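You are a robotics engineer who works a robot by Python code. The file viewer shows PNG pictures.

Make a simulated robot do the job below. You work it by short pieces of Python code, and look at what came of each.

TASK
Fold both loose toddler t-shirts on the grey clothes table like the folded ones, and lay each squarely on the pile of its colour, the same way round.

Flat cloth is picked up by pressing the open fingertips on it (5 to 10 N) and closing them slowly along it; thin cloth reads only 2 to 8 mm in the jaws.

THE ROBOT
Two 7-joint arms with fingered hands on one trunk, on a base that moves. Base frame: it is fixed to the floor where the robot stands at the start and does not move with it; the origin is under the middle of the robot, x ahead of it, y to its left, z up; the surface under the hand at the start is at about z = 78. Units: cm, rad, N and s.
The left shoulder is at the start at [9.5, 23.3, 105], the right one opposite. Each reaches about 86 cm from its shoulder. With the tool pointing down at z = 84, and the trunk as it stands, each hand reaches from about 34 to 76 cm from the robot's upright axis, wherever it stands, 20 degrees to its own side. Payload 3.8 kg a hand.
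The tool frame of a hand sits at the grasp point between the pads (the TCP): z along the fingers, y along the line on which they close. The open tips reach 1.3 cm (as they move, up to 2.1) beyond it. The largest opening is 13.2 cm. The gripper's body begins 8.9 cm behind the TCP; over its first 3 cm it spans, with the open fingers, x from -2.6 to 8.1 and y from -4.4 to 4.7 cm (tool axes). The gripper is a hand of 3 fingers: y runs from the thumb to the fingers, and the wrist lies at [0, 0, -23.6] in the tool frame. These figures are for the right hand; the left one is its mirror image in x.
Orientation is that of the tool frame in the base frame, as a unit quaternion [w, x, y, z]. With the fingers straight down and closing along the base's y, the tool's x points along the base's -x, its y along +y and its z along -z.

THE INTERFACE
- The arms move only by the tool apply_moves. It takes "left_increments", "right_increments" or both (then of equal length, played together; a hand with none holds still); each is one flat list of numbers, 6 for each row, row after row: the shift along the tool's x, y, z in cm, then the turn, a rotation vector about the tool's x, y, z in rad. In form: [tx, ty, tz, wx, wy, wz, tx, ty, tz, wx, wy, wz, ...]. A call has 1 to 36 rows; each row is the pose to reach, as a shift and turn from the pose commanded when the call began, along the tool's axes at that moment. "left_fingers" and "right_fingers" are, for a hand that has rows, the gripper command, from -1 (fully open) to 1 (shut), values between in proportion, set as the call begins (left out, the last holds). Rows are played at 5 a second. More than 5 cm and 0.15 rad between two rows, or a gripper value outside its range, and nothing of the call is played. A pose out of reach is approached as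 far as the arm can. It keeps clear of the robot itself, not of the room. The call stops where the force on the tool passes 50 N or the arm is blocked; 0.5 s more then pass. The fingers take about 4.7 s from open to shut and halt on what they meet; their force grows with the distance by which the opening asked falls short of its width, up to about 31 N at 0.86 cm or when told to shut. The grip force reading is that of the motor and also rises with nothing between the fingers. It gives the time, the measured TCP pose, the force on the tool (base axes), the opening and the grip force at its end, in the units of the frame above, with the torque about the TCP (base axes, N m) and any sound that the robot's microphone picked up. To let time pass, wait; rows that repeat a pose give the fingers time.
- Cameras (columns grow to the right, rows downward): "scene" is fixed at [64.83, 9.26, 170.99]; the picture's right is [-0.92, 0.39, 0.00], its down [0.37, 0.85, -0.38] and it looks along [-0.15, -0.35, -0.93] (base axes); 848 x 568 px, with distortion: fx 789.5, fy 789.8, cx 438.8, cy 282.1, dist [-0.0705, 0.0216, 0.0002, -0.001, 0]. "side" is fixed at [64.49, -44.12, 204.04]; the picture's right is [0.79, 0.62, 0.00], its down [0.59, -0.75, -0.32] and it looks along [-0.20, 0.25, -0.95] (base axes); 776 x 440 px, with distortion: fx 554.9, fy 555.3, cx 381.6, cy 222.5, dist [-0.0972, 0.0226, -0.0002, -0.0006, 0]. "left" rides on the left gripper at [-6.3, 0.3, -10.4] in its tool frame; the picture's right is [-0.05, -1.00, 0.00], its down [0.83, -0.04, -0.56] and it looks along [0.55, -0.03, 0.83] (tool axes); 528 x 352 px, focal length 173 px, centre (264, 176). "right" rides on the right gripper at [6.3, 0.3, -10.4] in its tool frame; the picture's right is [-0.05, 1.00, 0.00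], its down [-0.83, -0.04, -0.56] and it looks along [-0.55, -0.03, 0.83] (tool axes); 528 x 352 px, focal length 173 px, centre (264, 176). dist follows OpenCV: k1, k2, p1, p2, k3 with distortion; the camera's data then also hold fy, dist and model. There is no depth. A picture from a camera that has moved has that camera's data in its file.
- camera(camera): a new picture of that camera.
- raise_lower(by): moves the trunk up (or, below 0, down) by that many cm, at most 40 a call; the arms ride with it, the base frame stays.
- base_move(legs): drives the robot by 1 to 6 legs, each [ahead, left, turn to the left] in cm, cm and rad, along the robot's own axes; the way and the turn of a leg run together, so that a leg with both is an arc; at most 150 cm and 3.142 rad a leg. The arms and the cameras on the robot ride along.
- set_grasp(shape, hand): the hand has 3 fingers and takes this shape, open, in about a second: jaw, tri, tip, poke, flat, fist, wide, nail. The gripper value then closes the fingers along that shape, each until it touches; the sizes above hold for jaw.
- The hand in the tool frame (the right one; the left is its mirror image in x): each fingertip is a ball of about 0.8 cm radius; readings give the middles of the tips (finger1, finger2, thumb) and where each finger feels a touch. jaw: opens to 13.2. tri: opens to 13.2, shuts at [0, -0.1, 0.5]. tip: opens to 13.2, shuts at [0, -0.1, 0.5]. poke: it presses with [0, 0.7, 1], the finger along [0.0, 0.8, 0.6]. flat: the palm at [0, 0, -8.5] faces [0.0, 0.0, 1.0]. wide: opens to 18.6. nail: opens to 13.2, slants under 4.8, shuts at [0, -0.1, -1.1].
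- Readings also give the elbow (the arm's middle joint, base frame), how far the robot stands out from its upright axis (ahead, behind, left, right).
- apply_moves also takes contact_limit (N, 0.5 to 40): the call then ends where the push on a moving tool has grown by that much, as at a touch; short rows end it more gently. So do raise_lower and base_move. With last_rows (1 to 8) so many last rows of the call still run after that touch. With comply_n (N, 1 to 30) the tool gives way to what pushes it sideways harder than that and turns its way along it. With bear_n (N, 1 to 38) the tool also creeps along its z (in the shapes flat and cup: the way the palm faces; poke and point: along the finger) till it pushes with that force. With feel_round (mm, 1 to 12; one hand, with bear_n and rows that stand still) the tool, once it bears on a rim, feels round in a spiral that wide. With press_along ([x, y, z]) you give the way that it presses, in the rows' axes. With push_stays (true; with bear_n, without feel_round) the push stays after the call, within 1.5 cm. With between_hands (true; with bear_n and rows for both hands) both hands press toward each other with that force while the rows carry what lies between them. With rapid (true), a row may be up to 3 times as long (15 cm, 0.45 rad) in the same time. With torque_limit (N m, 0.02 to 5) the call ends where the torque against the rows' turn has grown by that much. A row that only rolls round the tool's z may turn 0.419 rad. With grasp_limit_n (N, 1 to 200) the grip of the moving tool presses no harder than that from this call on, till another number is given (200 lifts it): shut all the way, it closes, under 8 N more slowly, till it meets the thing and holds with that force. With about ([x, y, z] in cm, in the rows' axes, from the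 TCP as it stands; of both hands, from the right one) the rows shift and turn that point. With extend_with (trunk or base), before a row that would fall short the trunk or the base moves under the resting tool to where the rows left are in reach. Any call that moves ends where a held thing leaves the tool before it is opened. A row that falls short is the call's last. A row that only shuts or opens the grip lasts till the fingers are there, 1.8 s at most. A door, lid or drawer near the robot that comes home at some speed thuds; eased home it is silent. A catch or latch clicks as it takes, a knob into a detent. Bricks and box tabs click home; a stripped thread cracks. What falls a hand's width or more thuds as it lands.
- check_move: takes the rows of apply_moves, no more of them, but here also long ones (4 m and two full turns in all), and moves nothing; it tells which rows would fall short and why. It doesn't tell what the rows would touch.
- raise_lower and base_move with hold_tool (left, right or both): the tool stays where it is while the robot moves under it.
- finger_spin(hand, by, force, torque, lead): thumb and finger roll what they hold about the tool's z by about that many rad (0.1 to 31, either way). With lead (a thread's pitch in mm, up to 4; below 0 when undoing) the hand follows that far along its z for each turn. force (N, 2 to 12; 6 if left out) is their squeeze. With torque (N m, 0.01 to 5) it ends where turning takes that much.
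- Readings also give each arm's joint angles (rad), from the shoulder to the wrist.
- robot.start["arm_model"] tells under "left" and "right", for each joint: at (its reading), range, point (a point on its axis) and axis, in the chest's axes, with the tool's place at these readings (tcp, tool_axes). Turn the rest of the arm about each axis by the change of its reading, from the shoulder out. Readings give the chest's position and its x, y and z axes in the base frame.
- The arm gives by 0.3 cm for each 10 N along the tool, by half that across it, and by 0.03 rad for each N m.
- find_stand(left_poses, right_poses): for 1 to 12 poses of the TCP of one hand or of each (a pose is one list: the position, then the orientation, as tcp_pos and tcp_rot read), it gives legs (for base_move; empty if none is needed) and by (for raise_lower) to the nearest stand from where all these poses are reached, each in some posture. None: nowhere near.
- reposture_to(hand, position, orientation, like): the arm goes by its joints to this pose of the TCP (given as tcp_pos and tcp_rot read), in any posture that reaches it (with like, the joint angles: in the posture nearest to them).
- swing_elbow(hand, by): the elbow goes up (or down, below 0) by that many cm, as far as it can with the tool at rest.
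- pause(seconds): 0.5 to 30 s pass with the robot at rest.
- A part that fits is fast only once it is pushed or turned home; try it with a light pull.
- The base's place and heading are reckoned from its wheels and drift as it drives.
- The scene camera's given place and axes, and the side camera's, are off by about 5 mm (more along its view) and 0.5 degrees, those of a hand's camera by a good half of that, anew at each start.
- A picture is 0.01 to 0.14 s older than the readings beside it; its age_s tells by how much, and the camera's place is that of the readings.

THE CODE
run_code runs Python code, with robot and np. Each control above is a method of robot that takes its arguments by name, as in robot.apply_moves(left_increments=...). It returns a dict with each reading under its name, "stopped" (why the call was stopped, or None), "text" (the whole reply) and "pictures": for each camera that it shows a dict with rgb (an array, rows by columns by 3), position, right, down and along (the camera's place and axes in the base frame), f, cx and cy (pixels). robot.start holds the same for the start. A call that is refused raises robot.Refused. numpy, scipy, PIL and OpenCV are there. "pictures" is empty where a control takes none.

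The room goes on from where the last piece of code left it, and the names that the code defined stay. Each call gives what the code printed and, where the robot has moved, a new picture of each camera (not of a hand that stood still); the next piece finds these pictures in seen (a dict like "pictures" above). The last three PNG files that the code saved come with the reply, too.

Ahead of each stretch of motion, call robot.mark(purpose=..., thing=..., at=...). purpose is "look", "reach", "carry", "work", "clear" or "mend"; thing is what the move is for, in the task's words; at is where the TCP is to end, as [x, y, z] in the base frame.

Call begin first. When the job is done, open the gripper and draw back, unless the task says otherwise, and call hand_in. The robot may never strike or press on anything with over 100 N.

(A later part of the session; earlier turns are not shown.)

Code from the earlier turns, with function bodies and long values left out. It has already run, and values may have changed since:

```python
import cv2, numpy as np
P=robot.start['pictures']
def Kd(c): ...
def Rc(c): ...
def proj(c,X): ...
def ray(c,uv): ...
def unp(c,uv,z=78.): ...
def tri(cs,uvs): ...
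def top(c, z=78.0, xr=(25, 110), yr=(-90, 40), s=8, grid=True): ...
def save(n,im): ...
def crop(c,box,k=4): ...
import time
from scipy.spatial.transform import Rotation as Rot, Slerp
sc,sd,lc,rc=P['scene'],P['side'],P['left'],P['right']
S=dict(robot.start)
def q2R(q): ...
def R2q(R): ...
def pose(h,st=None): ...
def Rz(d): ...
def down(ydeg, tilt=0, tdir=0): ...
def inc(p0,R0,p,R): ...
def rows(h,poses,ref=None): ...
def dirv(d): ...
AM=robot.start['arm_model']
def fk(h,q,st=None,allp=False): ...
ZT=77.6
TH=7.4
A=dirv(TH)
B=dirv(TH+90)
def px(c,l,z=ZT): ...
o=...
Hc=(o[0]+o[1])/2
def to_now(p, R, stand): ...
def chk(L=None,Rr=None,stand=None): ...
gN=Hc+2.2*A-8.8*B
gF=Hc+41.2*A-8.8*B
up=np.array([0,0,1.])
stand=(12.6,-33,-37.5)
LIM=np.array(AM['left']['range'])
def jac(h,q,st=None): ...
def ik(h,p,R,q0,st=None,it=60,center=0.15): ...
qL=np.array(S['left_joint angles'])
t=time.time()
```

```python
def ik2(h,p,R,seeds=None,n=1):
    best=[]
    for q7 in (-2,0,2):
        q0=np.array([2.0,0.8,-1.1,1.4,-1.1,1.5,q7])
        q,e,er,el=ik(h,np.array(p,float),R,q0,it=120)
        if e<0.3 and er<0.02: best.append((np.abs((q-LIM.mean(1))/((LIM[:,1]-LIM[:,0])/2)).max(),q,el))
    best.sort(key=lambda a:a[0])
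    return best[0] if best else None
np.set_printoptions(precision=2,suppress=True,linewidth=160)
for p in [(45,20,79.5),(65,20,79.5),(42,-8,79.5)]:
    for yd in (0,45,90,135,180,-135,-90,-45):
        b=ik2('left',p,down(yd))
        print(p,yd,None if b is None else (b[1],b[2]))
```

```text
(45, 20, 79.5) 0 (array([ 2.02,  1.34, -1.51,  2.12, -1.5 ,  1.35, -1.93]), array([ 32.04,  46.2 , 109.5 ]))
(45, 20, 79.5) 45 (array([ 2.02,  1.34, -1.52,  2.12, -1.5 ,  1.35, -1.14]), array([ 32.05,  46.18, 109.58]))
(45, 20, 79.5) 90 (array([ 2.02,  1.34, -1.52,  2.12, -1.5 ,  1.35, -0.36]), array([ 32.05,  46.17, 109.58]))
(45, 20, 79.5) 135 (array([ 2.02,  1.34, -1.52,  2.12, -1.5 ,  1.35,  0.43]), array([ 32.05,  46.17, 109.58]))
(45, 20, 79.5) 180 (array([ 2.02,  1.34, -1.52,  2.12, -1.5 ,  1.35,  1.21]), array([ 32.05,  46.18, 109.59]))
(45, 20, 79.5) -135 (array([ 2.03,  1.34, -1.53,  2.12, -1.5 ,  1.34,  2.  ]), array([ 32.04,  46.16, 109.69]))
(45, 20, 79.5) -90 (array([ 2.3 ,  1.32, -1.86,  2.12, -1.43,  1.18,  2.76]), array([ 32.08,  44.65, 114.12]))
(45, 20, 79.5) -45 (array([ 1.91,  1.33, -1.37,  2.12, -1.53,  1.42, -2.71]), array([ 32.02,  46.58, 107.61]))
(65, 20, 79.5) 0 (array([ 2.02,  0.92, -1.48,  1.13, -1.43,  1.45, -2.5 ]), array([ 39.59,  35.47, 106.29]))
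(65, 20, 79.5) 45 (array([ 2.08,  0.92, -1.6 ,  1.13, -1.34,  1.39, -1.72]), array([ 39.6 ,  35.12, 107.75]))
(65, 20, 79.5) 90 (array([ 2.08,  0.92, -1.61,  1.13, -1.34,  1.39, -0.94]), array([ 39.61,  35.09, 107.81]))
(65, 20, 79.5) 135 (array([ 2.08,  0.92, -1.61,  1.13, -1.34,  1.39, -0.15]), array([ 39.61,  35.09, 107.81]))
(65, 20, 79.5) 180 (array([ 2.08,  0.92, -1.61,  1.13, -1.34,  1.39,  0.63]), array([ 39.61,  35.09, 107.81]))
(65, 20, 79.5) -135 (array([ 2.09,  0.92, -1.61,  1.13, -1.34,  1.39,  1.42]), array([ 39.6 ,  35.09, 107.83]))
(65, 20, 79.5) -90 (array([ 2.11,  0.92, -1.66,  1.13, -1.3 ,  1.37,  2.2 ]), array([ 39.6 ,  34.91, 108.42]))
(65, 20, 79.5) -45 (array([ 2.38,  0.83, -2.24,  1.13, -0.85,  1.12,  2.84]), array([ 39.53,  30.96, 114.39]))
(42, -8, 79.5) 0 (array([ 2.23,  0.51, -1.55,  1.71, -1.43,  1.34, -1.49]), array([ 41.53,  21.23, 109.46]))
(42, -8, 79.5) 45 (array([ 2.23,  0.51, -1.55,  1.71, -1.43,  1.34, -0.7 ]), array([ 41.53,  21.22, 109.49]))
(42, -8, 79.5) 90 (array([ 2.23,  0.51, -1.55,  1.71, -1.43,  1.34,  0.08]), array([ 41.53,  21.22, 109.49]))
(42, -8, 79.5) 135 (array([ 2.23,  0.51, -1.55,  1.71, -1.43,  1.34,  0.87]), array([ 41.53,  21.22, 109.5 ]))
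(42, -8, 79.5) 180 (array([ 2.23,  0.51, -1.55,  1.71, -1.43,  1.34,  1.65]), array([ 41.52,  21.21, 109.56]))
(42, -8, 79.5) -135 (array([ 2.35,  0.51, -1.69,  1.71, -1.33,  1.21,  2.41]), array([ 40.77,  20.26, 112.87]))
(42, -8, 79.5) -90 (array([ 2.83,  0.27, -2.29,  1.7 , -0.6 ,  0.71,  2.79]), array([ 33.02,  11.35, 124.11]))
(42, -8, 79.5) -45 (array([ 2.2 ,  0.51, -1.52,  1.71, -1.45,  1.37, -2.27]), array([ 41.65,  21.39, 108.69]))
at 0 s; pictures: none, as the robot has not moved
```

```python
def upd(r):
    for k,v in r.items():
        if k not in('pictures','text'): S[k]=v
    return r
def brief(r=None):
    if r is not None and r.get('stopped'): print('STOPPED',r['stopped'])
    for h in('left','right'):
        print(h,np.array(S[h+'_tcp_pos']),'F',S[h+'_wrist_force'],'w',S[h+'_width'],'g',S[h+'_gripper_force'],'q',np.array(S[h+'_joint angles']))
    print('base',S['robot x, y, heading'],'t',S['time'])
def leg_to(x,y,hd):
    x0,y0,h0=S['robot x, y, heading'];th=np.radians(hd)-h0
    d=Rz(-np.degrees(h0)).apply([x-x0,y-y0,0])[:2]
    if abs(th)>1e-4:
        V=np.array([[np.sin(th),-(1-np.cos(th))],[1-np.cos(th),np.sin(th)]])/th
        d=np.linalg.solve(V,d)
    return [float(d[0]),float(d[1]),float(th)]
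def mirror_now(p,R):
    # robot at origin-like present stand: mirror a right-hand pose to a left-hand one
    x,y,hd=S['robot x, y, heading'];Q=Rz(np.degrees(hd));c=np.array([x,y,0])
    M=Q.as_matrix()@np.diag([1,-1,1])@Q.as_matrix().T
    return M@(p-c)+c,Rot.from_matrix(M@R.as_matrix()@np.diag([-1,1,1]))
sp=gN-35*A+20*B
stand=(sp[0],sp[1],TH-44)
print(stand,to_now(gN,down(0),stand)[0],to_now(gF,down(0),stand)[0])
print(chk([(gF+8*up,down(TH+90)),(gF-up,down(TH+90))],None,stand)['text'])
print(chk([mirror_now(*to_now(p,down(TH-90),stand)) for p in (gN+8*up,gN-up)])['text'])
robot.mark(purpose='reach',thing='blue t-shirt',at=[float(v) for v in gF])
t=time.time()
r=upd(robot.base_move(legs=[leg_to(*stand)]));print(r['text'],time.time()-t)
```

```text
(np.float64(12.750126826406127), np.float64(-27.907997617339664), -36.6) [39.15 10.01 79.5 ] [67.26 37.04 79.5 ]
every row is in reach
left fingertips at the last pose, as now bent (base frame): [[63.0, 43.2, 78.0], [61.3, 41.6, 78.0], [72.4, 31.7, 78.1]]
every row is in reach
left fingertips at the last pose, as now bent (base frame): [[45.1, -5.3, 78.0], [43.4, -3.7, 78.0], [33.9, -15.2, 78.1]]
time: 3.0
left_tcp_pos: [42.38, -50.28, 98.06]
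left_tcp_rot: [-0.002, 0.326, 0.945, -0.003]
left_wrist_force: [0.0, 0.0, -0.1]
left_ft_torque: [0.0, 0.0, -0.01]
left_width: 13.19
left_gripper_force: 0.0
left_shape: jaw
left_fingertips: [[-1.1, 7.34, 0.52], [1.21, 7.45, 0.54], [0.04, -7.55, 0.43]]
left_joint angles: [2.368, 0.843, -1.169, 1.976, -1.129, 1.686, 0.15]
left_elbow: [62.08, -28.09, 116.81]
right_tcp_pos: [17.2, -78.64, 97.9]
right_tcp_rot: [-0.001, 0.329, 0.944, 0.0]
right_wrist_force: [0.3, 0.1, 0.5]
right_ft_torque: [-0.03, 0.04, 0.0]
right_width: 13.19
right_gripper_force: 0.1
right_shape: jaw
right_fingertips: [[1.19, 7.43, 0.43], [-1.2, 7.43, 0.47], [0.06, -7.58, 0.42]]
right_joint angles: [-0.689, 1.841, 1.67, 2.086, 2.021, -1.817, -0.815]
right_elbow: [-11.39, -78.4, 113.09]
trunk travel left (down, up): [-33.9, 14.3]
robot x, y, heading: [12.87, -28.09, -0.668]
stands out: [46.0, 28.0, 36.0, 62.0]
chest position: [16.56, -31.13, 103.82]
chest axes: [[0.6807, -0.5362, -0.4991], [0.6188, 0.7855, 0.0002], [0.392, -0.309, 0.8665]] 2.078834056854248
at 3 s; pictures: scene, right, left, side
```

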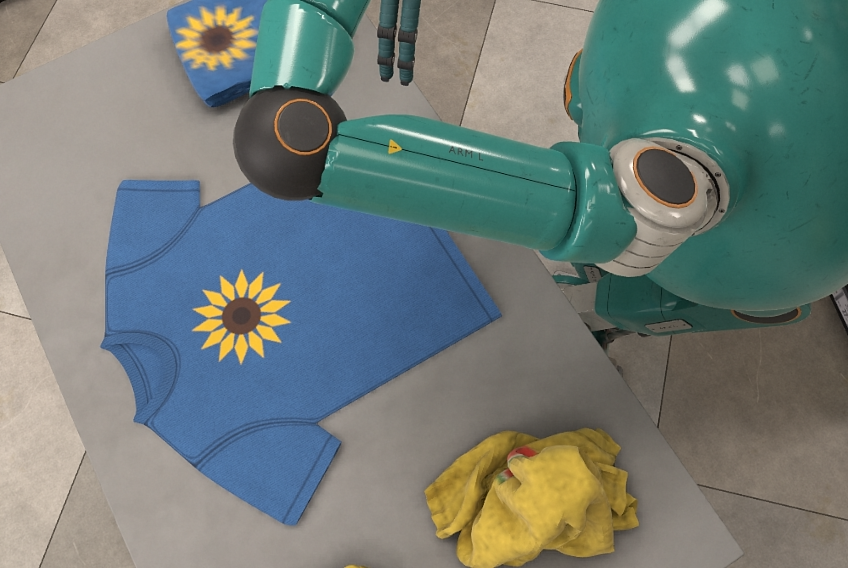

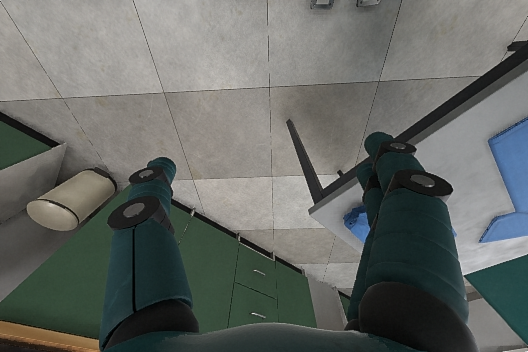

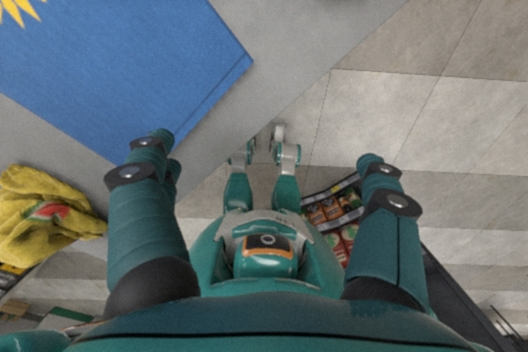

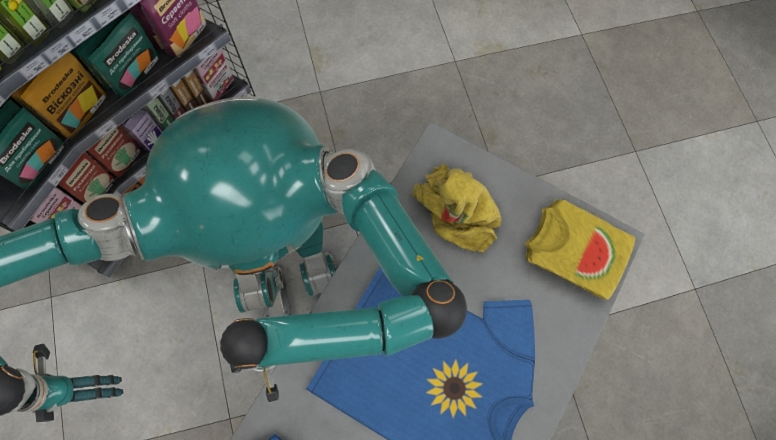

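```python
from scipy.interpolate import PchipInterpolator
def cmd(w): return float(np.clip(1-2*w/13.2,-1,1))
def plan(W,v=3.5,wmax=0.12,ease=True,n=None):
    # W: {hand:[(p,R),...]} equal numbers of waypoints; smooth, eased rows from the present poses
    Ws={h:[pose(h)]+[(np.array(p,float),R) for p,R in w] for h,w in W.items()}
    m=len(next(iter(Ws.values())))
    seg=[max(max(np.linalg.norm(w[i+1][0]-w[i][0])/v,(w[i][1].inv()*w[i+1][1]).magnitude()/wmax,0.05) for w in Ws.values()) for i in range(m-1)]
    T=np.r_[0,np.cumsum(seg)]
    N=n or int(np.ceil(T[-1]+(2 if ease else 0)))
    while True:
        k=np.arange(1,N+1)
        sp=np.minimum(1,np.minimum(k,N+1-k)/3.) if ease else np.ones(N)
        ts=np.cumsum(sp)/sp.sum()*T[-1]; ts[-1]=T[-1]; ts=np.minimum(ts,T[-1])
        out={};ok=True
        for h,w in Ws.items():
            ps=PchipInterpolator(T,np.array([a[0] for a in w]))(ts)
            Rs=Slerp(T,Rot.concatenate([a[1] for a in w]))(ts)
            out[h]=[(ps[i],Rs[i]) for i in range(N)]
            l=[w[0]]+out[h]
            if max(np.linalg.norm(l[i+1][0]-l[i][0]) for i in range(N))>4.85 or max((l[i][1].inv()*l[i+1][1]).magnitude() for i in range(N))>0.14: ok=False
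        if ok: return out
        N+=1
def short(r): return {k:v for k,v in r.items() if 'short' in k}
def test(out):
    N=len(next(iter(out.values())));idx=np.unique(np.linspace(0,N-1,min(N,36)).round().astype(int))
    r=robot.check_move(**{h+'_increments':rows(h,[o[i] for i in idx]) for h,o in out.items()})
    return short(r)
def play(out,fing=None,force=False,**kw):
    if not force:
        s=test(out)
        if s: raise RuntimeError(str(s))
    N=len(next(iter(out.values())));nc=int(np.ceil(N/36));b=np.linspace(0,N,nc+1).round().astype(int)
    for c in range(nc):
        a={h+'_increments':rows(h,o[b[c]:b[c+1]]) for h,o in out.items()}
        if fing and c==0: a.update({h+'_fingers':cmd(w) for h,w in fing.items()})
        r=upd(robot.apply_moves(**a,**kw))
        global LAST; LAST=r
        if r.get('stopped'): print('STOPPED',r['stopped']);break
    return r
def go(W,fing=None,v=3.5,wmax=0.12,ease=True,n=None,**kw): return play(plan(W,v,wmax,ease,n),fing,**kw)
def mark(p,t,at): robot.mark(purpose=p,thing=t,at=[float(x) for x in at])
R1=down(TH+90)
mark('reach','blue t-shirt',gF)
r=go({'left':[(gF+7*up,R1)]},{'left':5},v=4.3);brief(r);print(S['left_fingertips'])
pr=gN+8*up
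q,e,er,el=ik('right',pr,R1,[2.3,0.5,-1.6,1.7,1.74,-1.3,-0.75],it=150);print(q,e,er,el)
```

```text
left [ 88.71 -38.27  86.54] F [-0.1, -0.2, 0.0] w 4.9 g 0.1 q [ 2.    1.13 -1.34  0.85 -1.47  1.64 -0.6 ]
right [ 17.2  -78.65  97.92] F [0.2, -0.2, 0.3] w 13.19 g 0.0 q [-0.69  1.84  1.67  2.09  2.02 -1.82 -0.81]
base [12.87, -28.11, -0.668] t 6.2
[[-1.21, 3.27, 0.59], [1.22, 3.35, 0.62], [-0.02, -3.35, 0.56]]
[ 2.36  0.46 -1.42  1.69  1.84 -1.46 -0.64] 3.552713678800501e-14 4.690859415265789e-16 [ 32.97 -67.66 113.6 ]
at 6 s; pictures: scene, left, side
```

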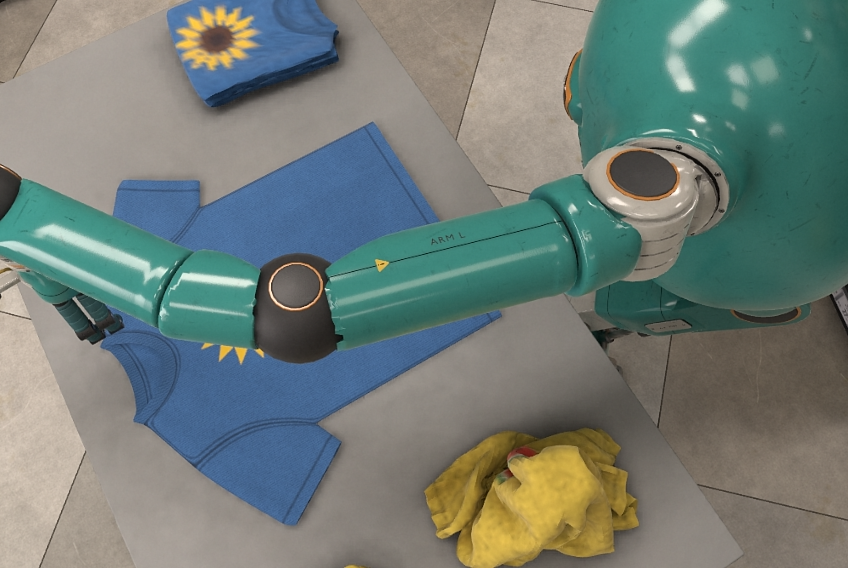

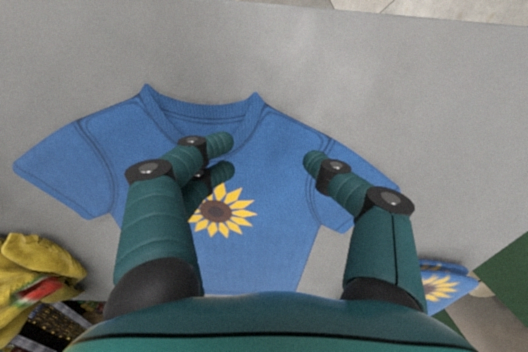

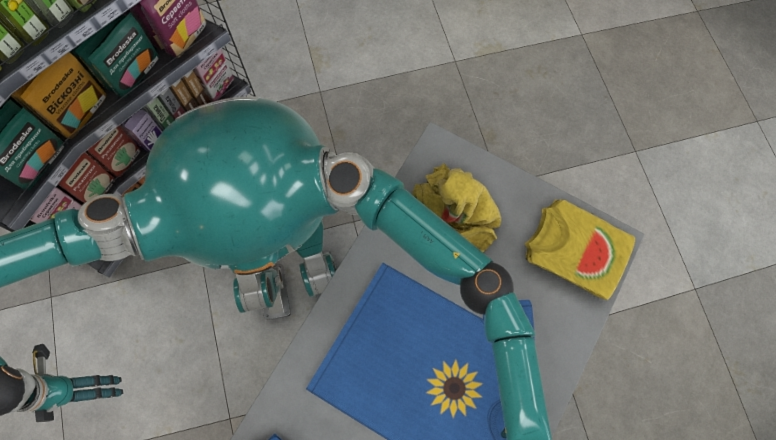

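```python
pr=gN+13*up
q,e,er,el=ik('right',pr,R1,[2.3,0.5,-1.6,1.7,1.74,-1.3,-0.75],it=150);print(q,e,er,el)
mark('reach','blue t-shirt',gN)
try:
    r=upd(robot.reposture_to(hand='right',position=[float(v) for v in pr],orientation=R2q(R1),like=[float(v) for v in q]));brief(r)
except robot.Refused as ex: print('refused',ex)
```

```text
[ 2.44  0.48 -1.37  1.65  1.93 -1.53 -0.68] 2.0097183471152322e-14 2.652801874378312e-16 [ 32.2  -67.23 116.35]
left [ 88.7  -38.24  86.52] F [0.0, -0.2, -0.2] w 4.9 g 0.0 q [ 2.01  1.14 -1.35  0.86 -1.46  1.63 -0.6 ]
right [ 50.03 -43.29  92.48] F [-0.1, 0.1, 0.2] w 13.19 g 0.0 q [ 2.4   0.47 -1.33  1.65  1.89 -1.57 -0.66]
base [12.88, -28.11, -0.668] t 12.6
at 13 s; pictures: scene, right, side
```

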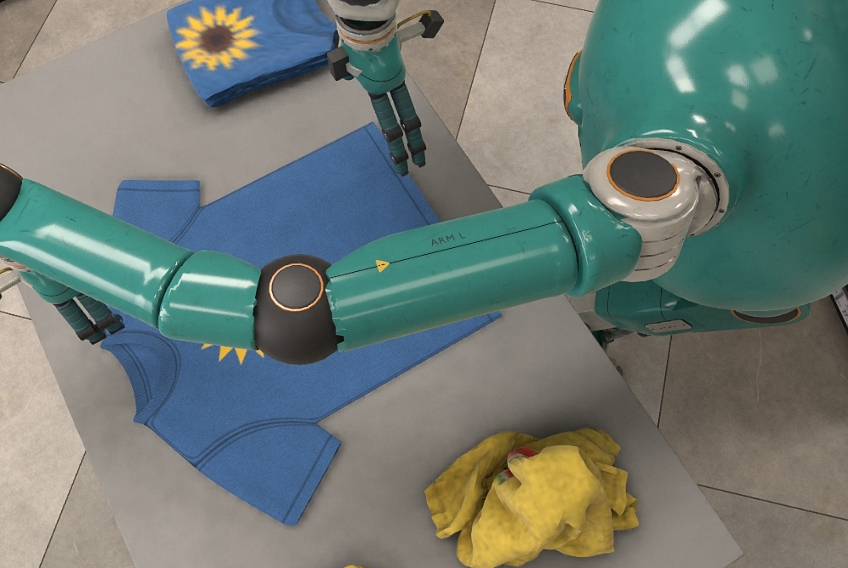

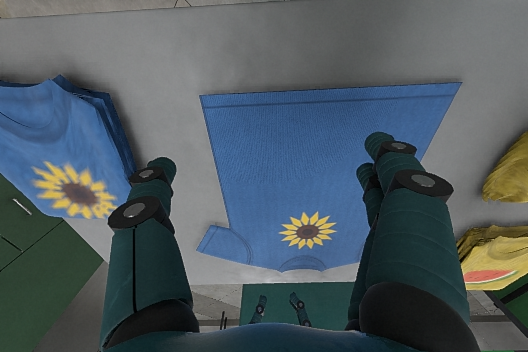

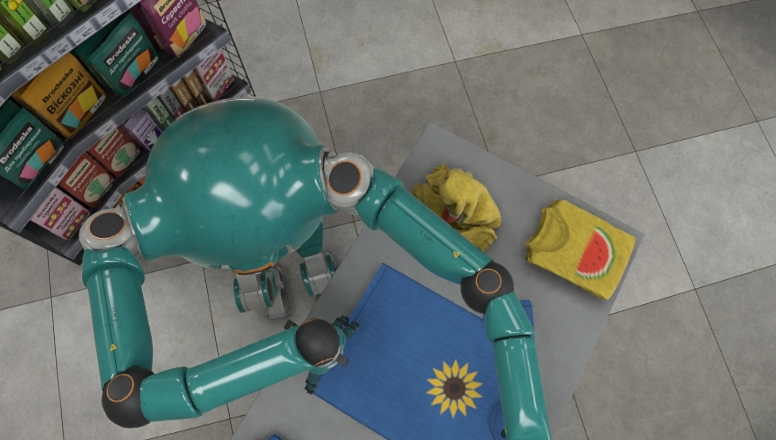

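```python
def cams(*n): return {k:robot.camera(camera=k)['pictures'][k] for k in (n or('scene','side','left','right'))}
C=cams()
print('R hem',px(C['right'],[(199.5,95),(462,82)]),o[1],o[0])
print('L collar',px(C['left'],[(258,92),(145,83)]),o[2],o[3])
def overlay(c,pts,k=2,col=(255,0,0)):
    im=cv2.resize(c['rgb'],None,fx=k,fy=k,interpolation=cv2.INTER_CUBIC)
    for p in pts:
        u=(proj(c,np.array(p,float))+0.5)*k-0.5
        cv2.circle(im,(int(round(u[0])),int(round(u[1]))),3,col,-1)
    return im
def tips(h):
    p,R=pose(h);return p+R.apply(np.array(S[h+'_fingertips']))
pts=list(o)+[np.r_[gN[:2],ZT],np.r_[gF[:2],ZT]]
save('a.png',np.vstack([overlay(C['left'],pts+list(tips('left'))),overlay(C['right'],pts+list(tips('right')))]))
save('b.png',overlay(C['scene'],list(tips('left'))+list(tips('right'))))
```

```text
R hem [[ 48.37 -52.04  77.6 ]
 [ 44.25 -18.04  77.6 ]] [ 48.89 -51.42  77.6 ] [ 44.55 -18.16  77.6 ]
L collar [[ 92.12 -36.99  77.6 ]
 [ 90.9  -25.82  77.6 ]] [ 92.05 -34.34  77.6 ] [ 90.58 -23.45  77.6 ]
at 13 s; pictures: a.png, b.png
```

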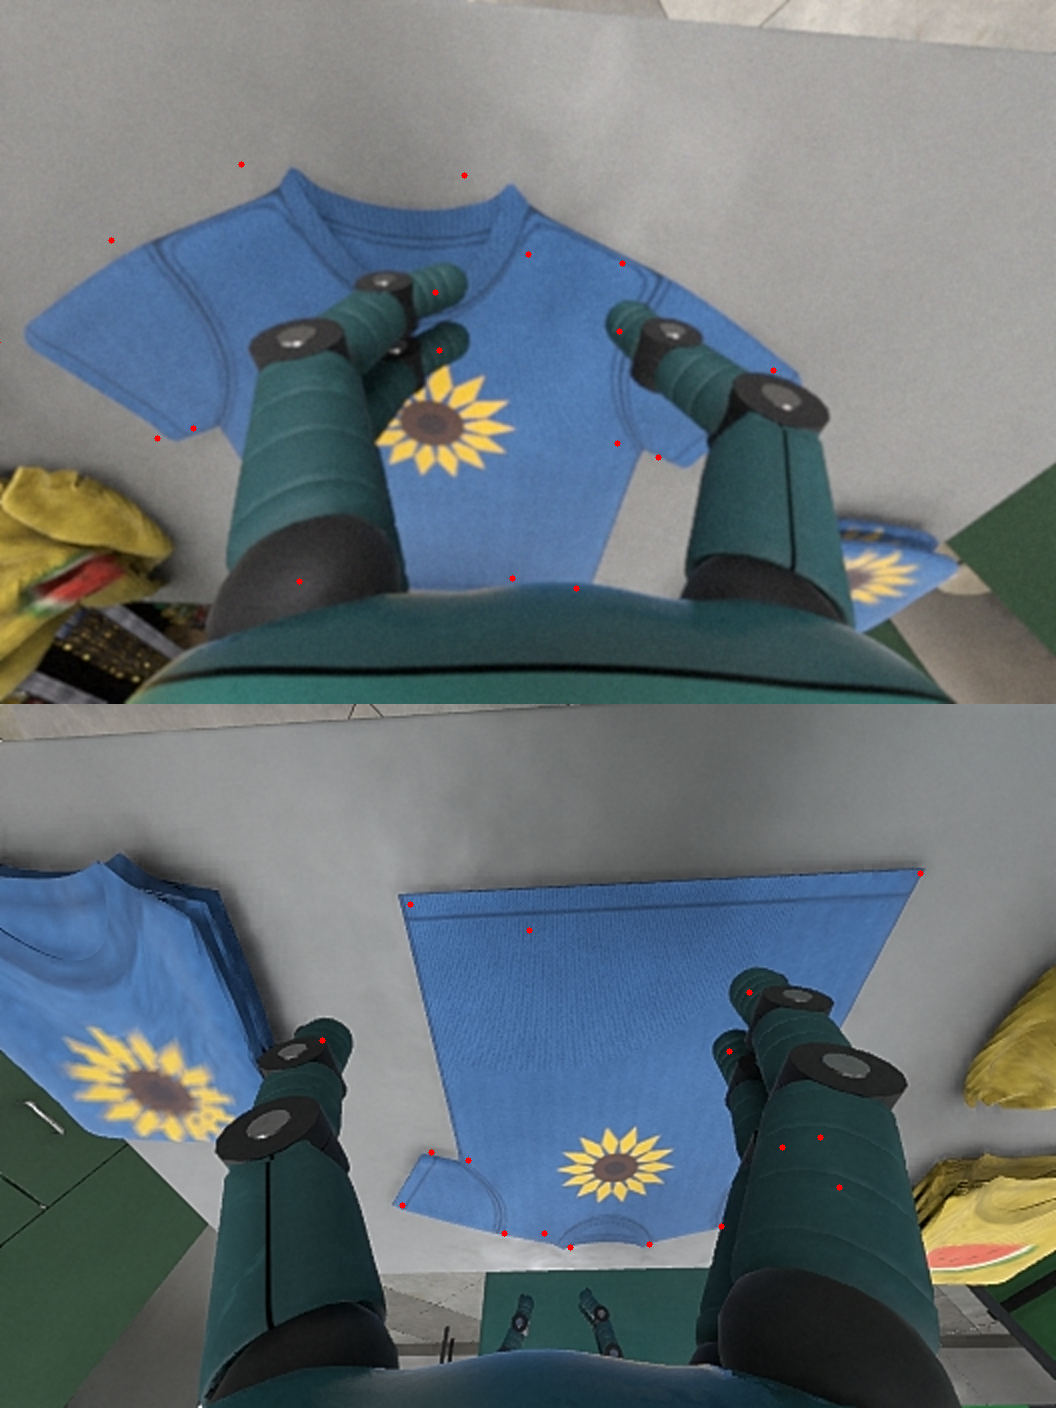

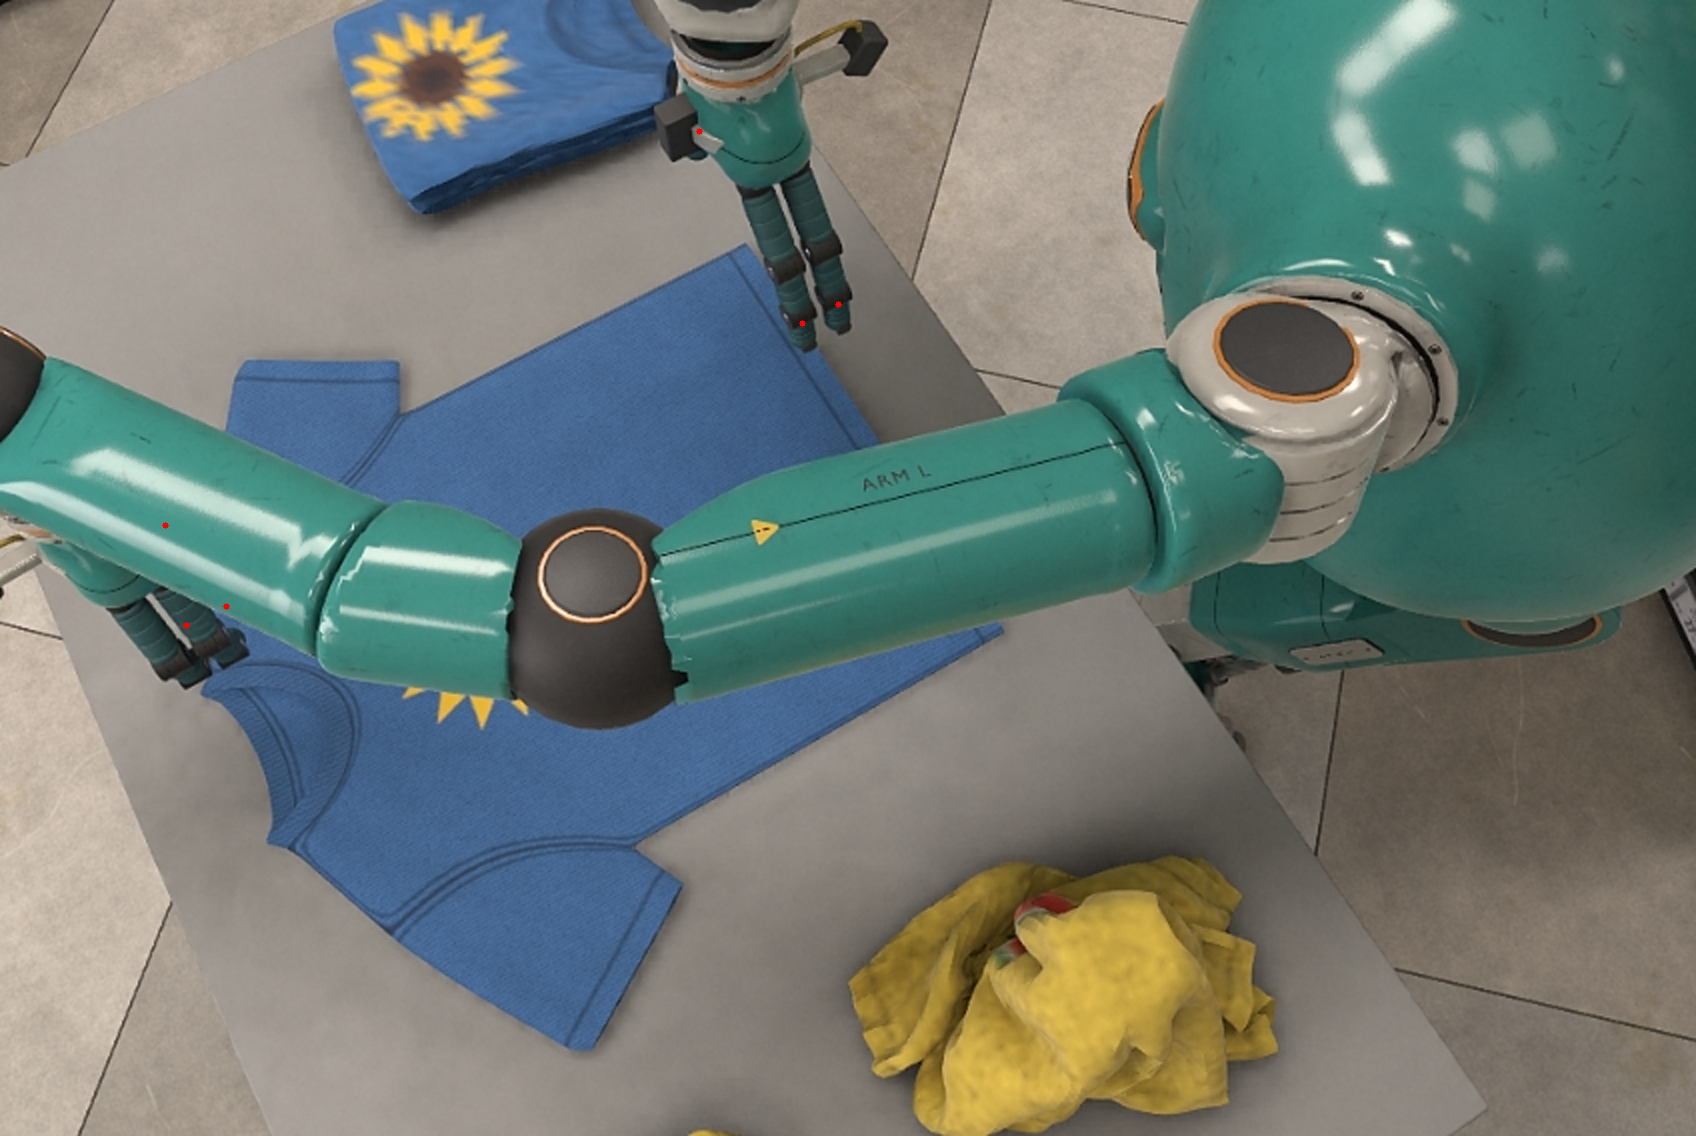

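```python
ZT=78.0
RAW=dict(S)
COR=[0.0,np.zeros(3)]   # world = Rz(COR[0]) @ reported + COR[1]
def W_(p): return Rz(COR[0]).apply(np.array(p,float))+COR[1]
def unW(p): return Rz(-COR[0]).apply(np.array(p,float)-COR[1])
def refresh():
    S.update(RAW);Q=Rz(COR[0])
    for h in('left','right'):
        S[h+'_tcp_pos']=W_(RAW[h+'_tcp_pos']);S[h+'_tcp_rot']=R2q(Q*q2R(RAW[h+'_tcp_rot']));S[h+'_elbow']=W_(RAW[h+'_elbow'])
    x,y,hd=RAW['robot x, y, heading'];p=W_([x,y,0]);S['robot x, y, heading']=[round(float(p[0]),2),round(float(p[1]),2),round(float(hd+np.radians(COR[0])),4)]
    S['chest position']=W_(RAW['chest position']);S['chest axes']=Q.apply(np.array(RAW['chest axes']))
def upd(r):
    for k,v in r.items():
        if k not in('pictures','text'): RAW[k]=v
    refresh();return r
def fixcam(k,c):
    c=dict(c)
    if k in('left','right'):
        Q=Rz(COR[0]);c['position']=W_(c['position'])
        for a in('right','down','along'): c[a]=Q.apply(np.array(c[a],float))
    return c
def cams(*n): return {k:fixcam(k,robot.camera(camera=k)['pictures'][k]) for k in (n or('scene','side','left','right'))}
def mark(p,t,at): robot.mark(purpose=p,thing=t,at=[round(float(x),1) for x in unW(at)])
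def refit(seen_,true_):
    a=np.array(seen_)[:,:2];b=np.array(true_)[:,:2];ma,mb=a.mean(0),b.mean(0)
    H=(a-ma).T@(b-mb);th=np.degrees(np.arctan2(H[0,1]-H[1,0],H[0,0]+H[1,1]))
    Q=Rz(th);t=np.r_[mb,0]-Q.apply(np.r_[ma,0])
    print('resid',(Q.apply(np.c_[a,np.zeros(len(a))])+t)[:,:2]-b)
    COR[1]=Q.apply(COR[1])+t;COR[0]+=th;refresh();print('COR',COR)
def px(c,l,z=None): return np.array([unp(c,p,ZT if z is None else z) for p in l])
o=px(sc,[(501,317),(372,122),(101,346),(135,421),(121,181),(200,181),(201,207),(318,423),(341,442),(297,524),(105,275),(196,467)])
a=np.vstack([px(C['right'],[(199.5,95),(462,82)]),px(C['left'],[(256.5,91.5),(145.5,83)])])
refit(a,o[[1,0,2,3]])
Hc=(o[0]+o[1])/2
print(Hc,np.c_[(o-Hc)@A,(o-Hc)@B]);brief()
```

```text
resid [[ 0.17  0.08]
 [-0.91  0.24]
 [ 0.45 -0.08]
 [ 0.28 -0.24]]
COR [np.float64(2.327772913247891), array([-1.23, -1.17,  0.  ])]
[ 46.8 -34.6  78. ] [[ -0.01  16.7 ]
 [  0.01 -16.7 ]
 [ 44.82  -5.37]
 [ 44.76   5.58]
 [ 33.81 -26.03]
 [ 24.5  -20.43]
 [ 25.99 -16.72]
 [ 25.85  16.92]
 [ 24.55  20.3 ]
 [ 33.31  26.03]
 [ 40.81 -14.12]
 [ 40.63  14.29]]
left [ 88.95 -35.77  86.52] F [0.0, -0.2, -0.2] w 4.9 g 0.0 q [ 2.01  1.14 -1.35  0.86 -1.46  1.63 -0.6 ]
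right [ 50.52 -42.39  92.48] F [-0.1, 0.1, 0.2] w 13.19 g 0.0 q [ 2.4   0.47 -1.33  1.65  1.89 -1.57 -0.66]
base [12.78, -28.73, -0.6274] t 12.6
at 13 s; pictures: none, as the robot has not moved
```

```python
gN=Hc+2.4*A-8.8*B; gF=Hc+40.2*A-8.8*B
gN[2]=gF[2]=80.4
def still(hs,n,fing=None,**kw):
    a={h+'_increments':[0.0]*6*n for h in hs}
    if fing: a.update({h+'_fingers':cmd(w) for h,w in fing.items()})
    global LAST
    LAST=r=upd(robot.apply_moves(**a,**kw));return r
mark('reach','blue t-shirt',gN)
r=go({'left':[(gF+2.5*up,R1),(gF,R1)],'right':[(gN+3.5*up,R1),(gN,R1)]},{'right':5},n=13);brief(r)
r=still(['left','right'],5,bear_n=6);print(r['text'])
```

```text
left [ 87.82 -38.15  80.39] F [0.1, -0.1, -0.1] w 4.9 g 0.0 q [ 1.91  1.1  -1.35  0.92 -1.47  1.51 -0.56]
right [ 50.33 -43.04  80.38] F [0.0, -0.2, 0.2] w 4.91 g 0.0 q [ 2.24  0.43 -1.49  1.72  1.7  -1.4  -0.58]
base [12.78, -28.73, -0.6274] t 15.5
time: 16.8
left_tcp_pos: [87.42, -40.69, 79.7]
left_tcp_rot: [0.002, -0.046, 0.999, -0.003]
left_wrist_force: [0.2, 0.7, 6.3]
left_mean force: [0.24, 0.13, 1.95]
left_ft_torque: [0.09, -0.02, -0.01]
left_width: 4.91
left_gripper_force: 0.0
left_shape: jaw
left_fingertips: [[-1.21, 3.27, 0.59], [1.21, 3.32, 0.5], [-0.02, -3.35, 0.56]]
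left_joint angles: [1.899, 1.089, -1.347, 0.911, -1.475, 1.501, -0.564]
left_elbow: [67.01, -18.81, 104.9]
right_tcp_pos: [49.76, -43.88, 79.46]
right_tcp_rot: [-0.002, -0.045, 0.999, -0.002]
right_wrist_force: [0.2, -0.4, 4.5]
right_mean force: [0.03, -0.32, 0.73]
right_ft_torque: [0.13, 0.02, 0.0]
right_width: 4.91
right_gripper_force: 0.1
right_shape: jaw
right_fingertips: [[1.14, 3.11, 0.53], [-1.2, 3.19, 0.46], [0.02, -3.35, 0.37]]
right_joint angles: [2.22, 0.428, -1.503, 1.721, 1.681, -1.381, -0.574]
right_elbow: [33.7, -68.31, 108.5]
left joints allow a turn about the tool's z of: [2.443, -3.491]
right joints allow a turn about the tool's z of: [4.189, -2.443]
trunk travel left (down, up): [-33.9, 14.3]
robot x, y, heading: [12.88, -28.11, -0.668]
stands out: [73.0, 28.0, 47.0, 30.0]
chest position: [16.49, -31.12, 103.8]
chest axes: [[0.6809, -0.5363, -0.4988], [0.6189, 0.7855, 0.0003], [0.3916, -0.3089, 0.8667]]
at 17 s; pictures: scene, right, left, side
```

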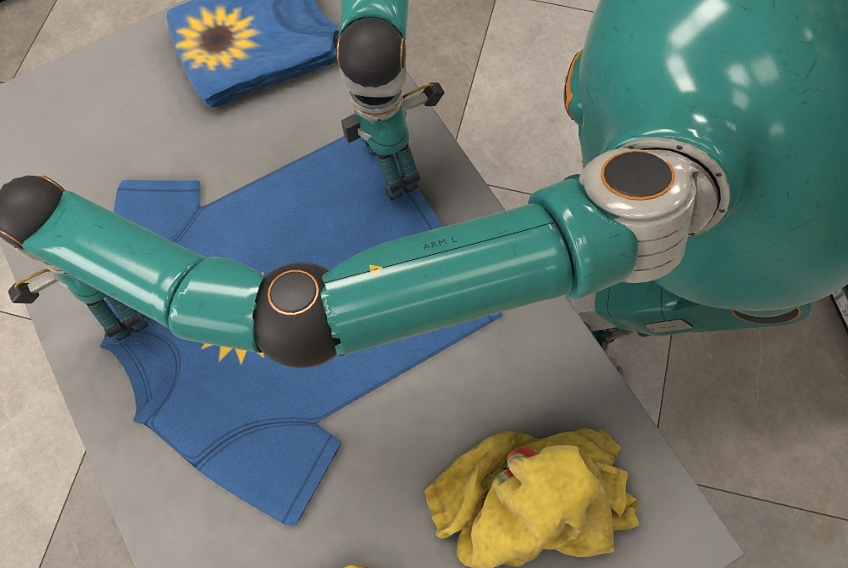

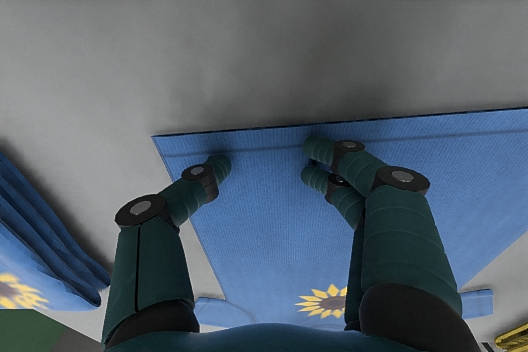

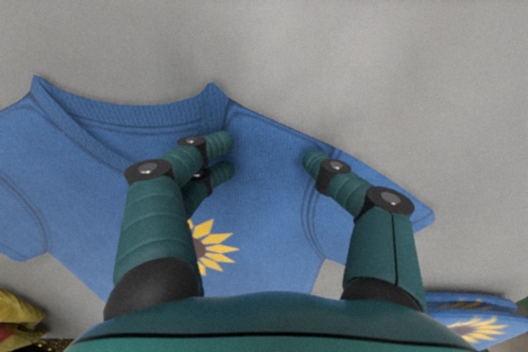

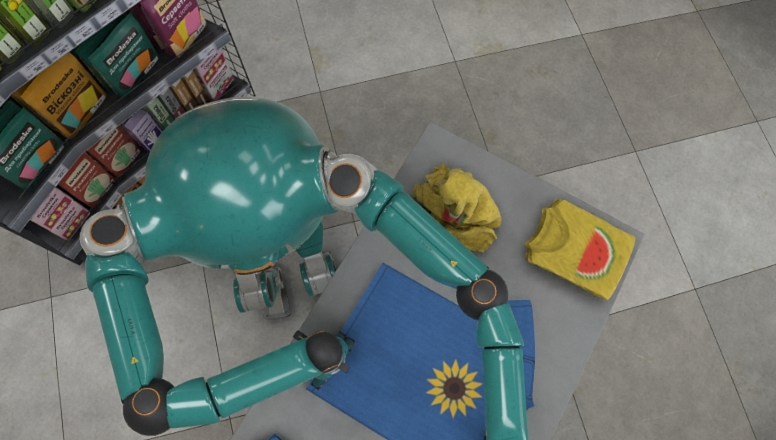

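```python
r=still(['left','right'],11,{'left':0,'right':0},bear_n=6);print(r['text'])
```

```text
time: 21.8
left_tcp_pos: [87.41, -40.66, 79.62]
left_tcp_rot: [0.001, -0.045, 0.999, -0.004]
left_wrist_force: [0.0, 0.1, 5.0]
left_mean force: [-0.1, 0.37, 5.48]
left_ft_torque: [0.01, 0.04, -0.01]
left_width: 0.0
left_gripper_force: 31.3
left_shape: jaw
left_fingertips: [[-1.2, 0.6, 0.44], [1.22, 0.55, 0.5], [-0.03, -0.76, 0.36]]
left_joint angles: [1.895, 1.093, -1.346, 0.916, -1.473, 1.499, -0.564]
left_elbow: [66.98, -18.72, 104.91]
right_tcp_pos: [49.81, -43.88, 79.44]
right_tcp_rot: [0.0, -0.045, 0.999, -0.001]
right_wrist_force: [0.4, -0.3, 6.5]
right_mean force: [0.47, 0.0, 5.56]
right_ft_torque: [0.01, -0.03, 0.01]
right_width: 0.0
right_gripper_force: 30.6
right_shape: jaw
right_fingertips: [[1.19, 0.56, 0.46], [-1.18, 0.62, 0.51], [-0.04, -0.79, 0.44]]
right_joint angles: [2.217, 0.428, -1.499, 1.724, 1.676, -1.381, -0.572]
right_elbow: [33.71, -68.39, 108.42]
left joints allow a turn about the tool's z of: [2.443, -3.491]
right joints allow a turn about the tool's z of: [4.189, -2.443]
trunk travel left (down, up): [-33.9, 14.3]
robot x, y, heading: [12.87, -28.11, -0.668]
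stands out: [73.0, 28.0, 48.0, 30.0]
chest position: [16.49, -31.13, 103.79]
chest axes: [[0.6807, -0.5363, -0.499], [0.619, 0.7854, 0.0003], [0.3917, -0.3091, 0.8666]]
at 22 s; pictures: scene, right, left, side
```

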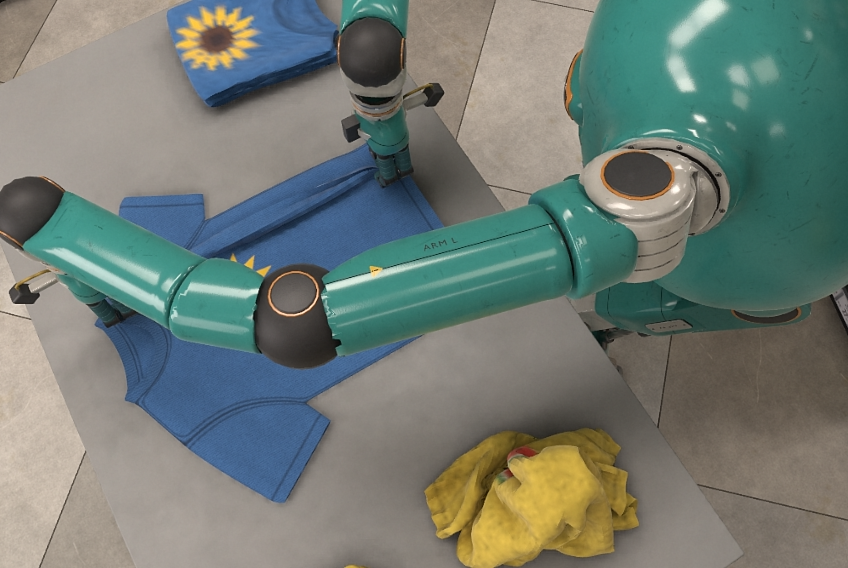

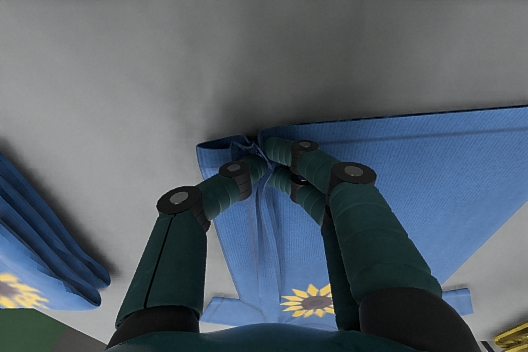

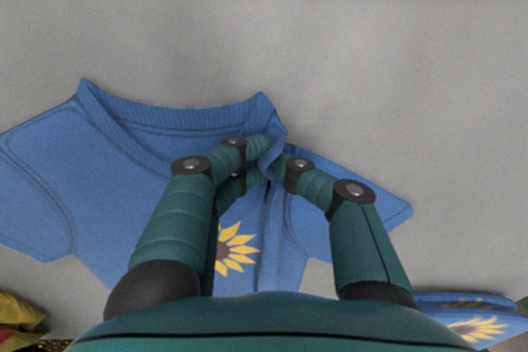

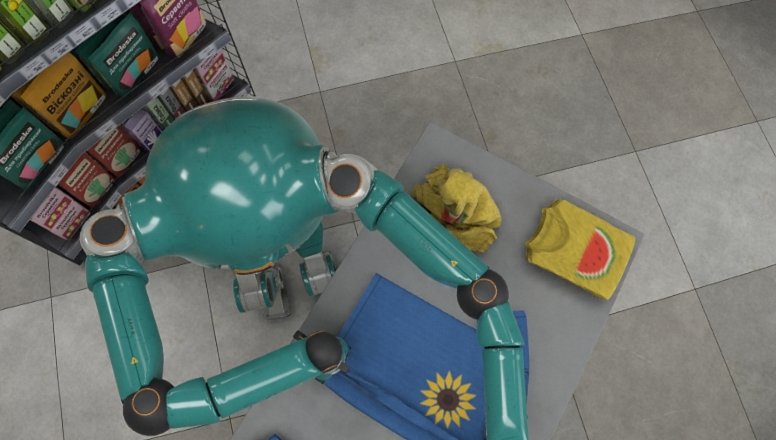

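```python
C=cams()
save('a.png',crop(C['right'],(170,100,370,230),6))
save('b.png',crop(C['left'],(170,70,370,230),6))
save('c.png',crop(C['scene'],(200,120,460,280),5))
```

```text
at 22 s; pictures: a.png, b.png, c.png
```

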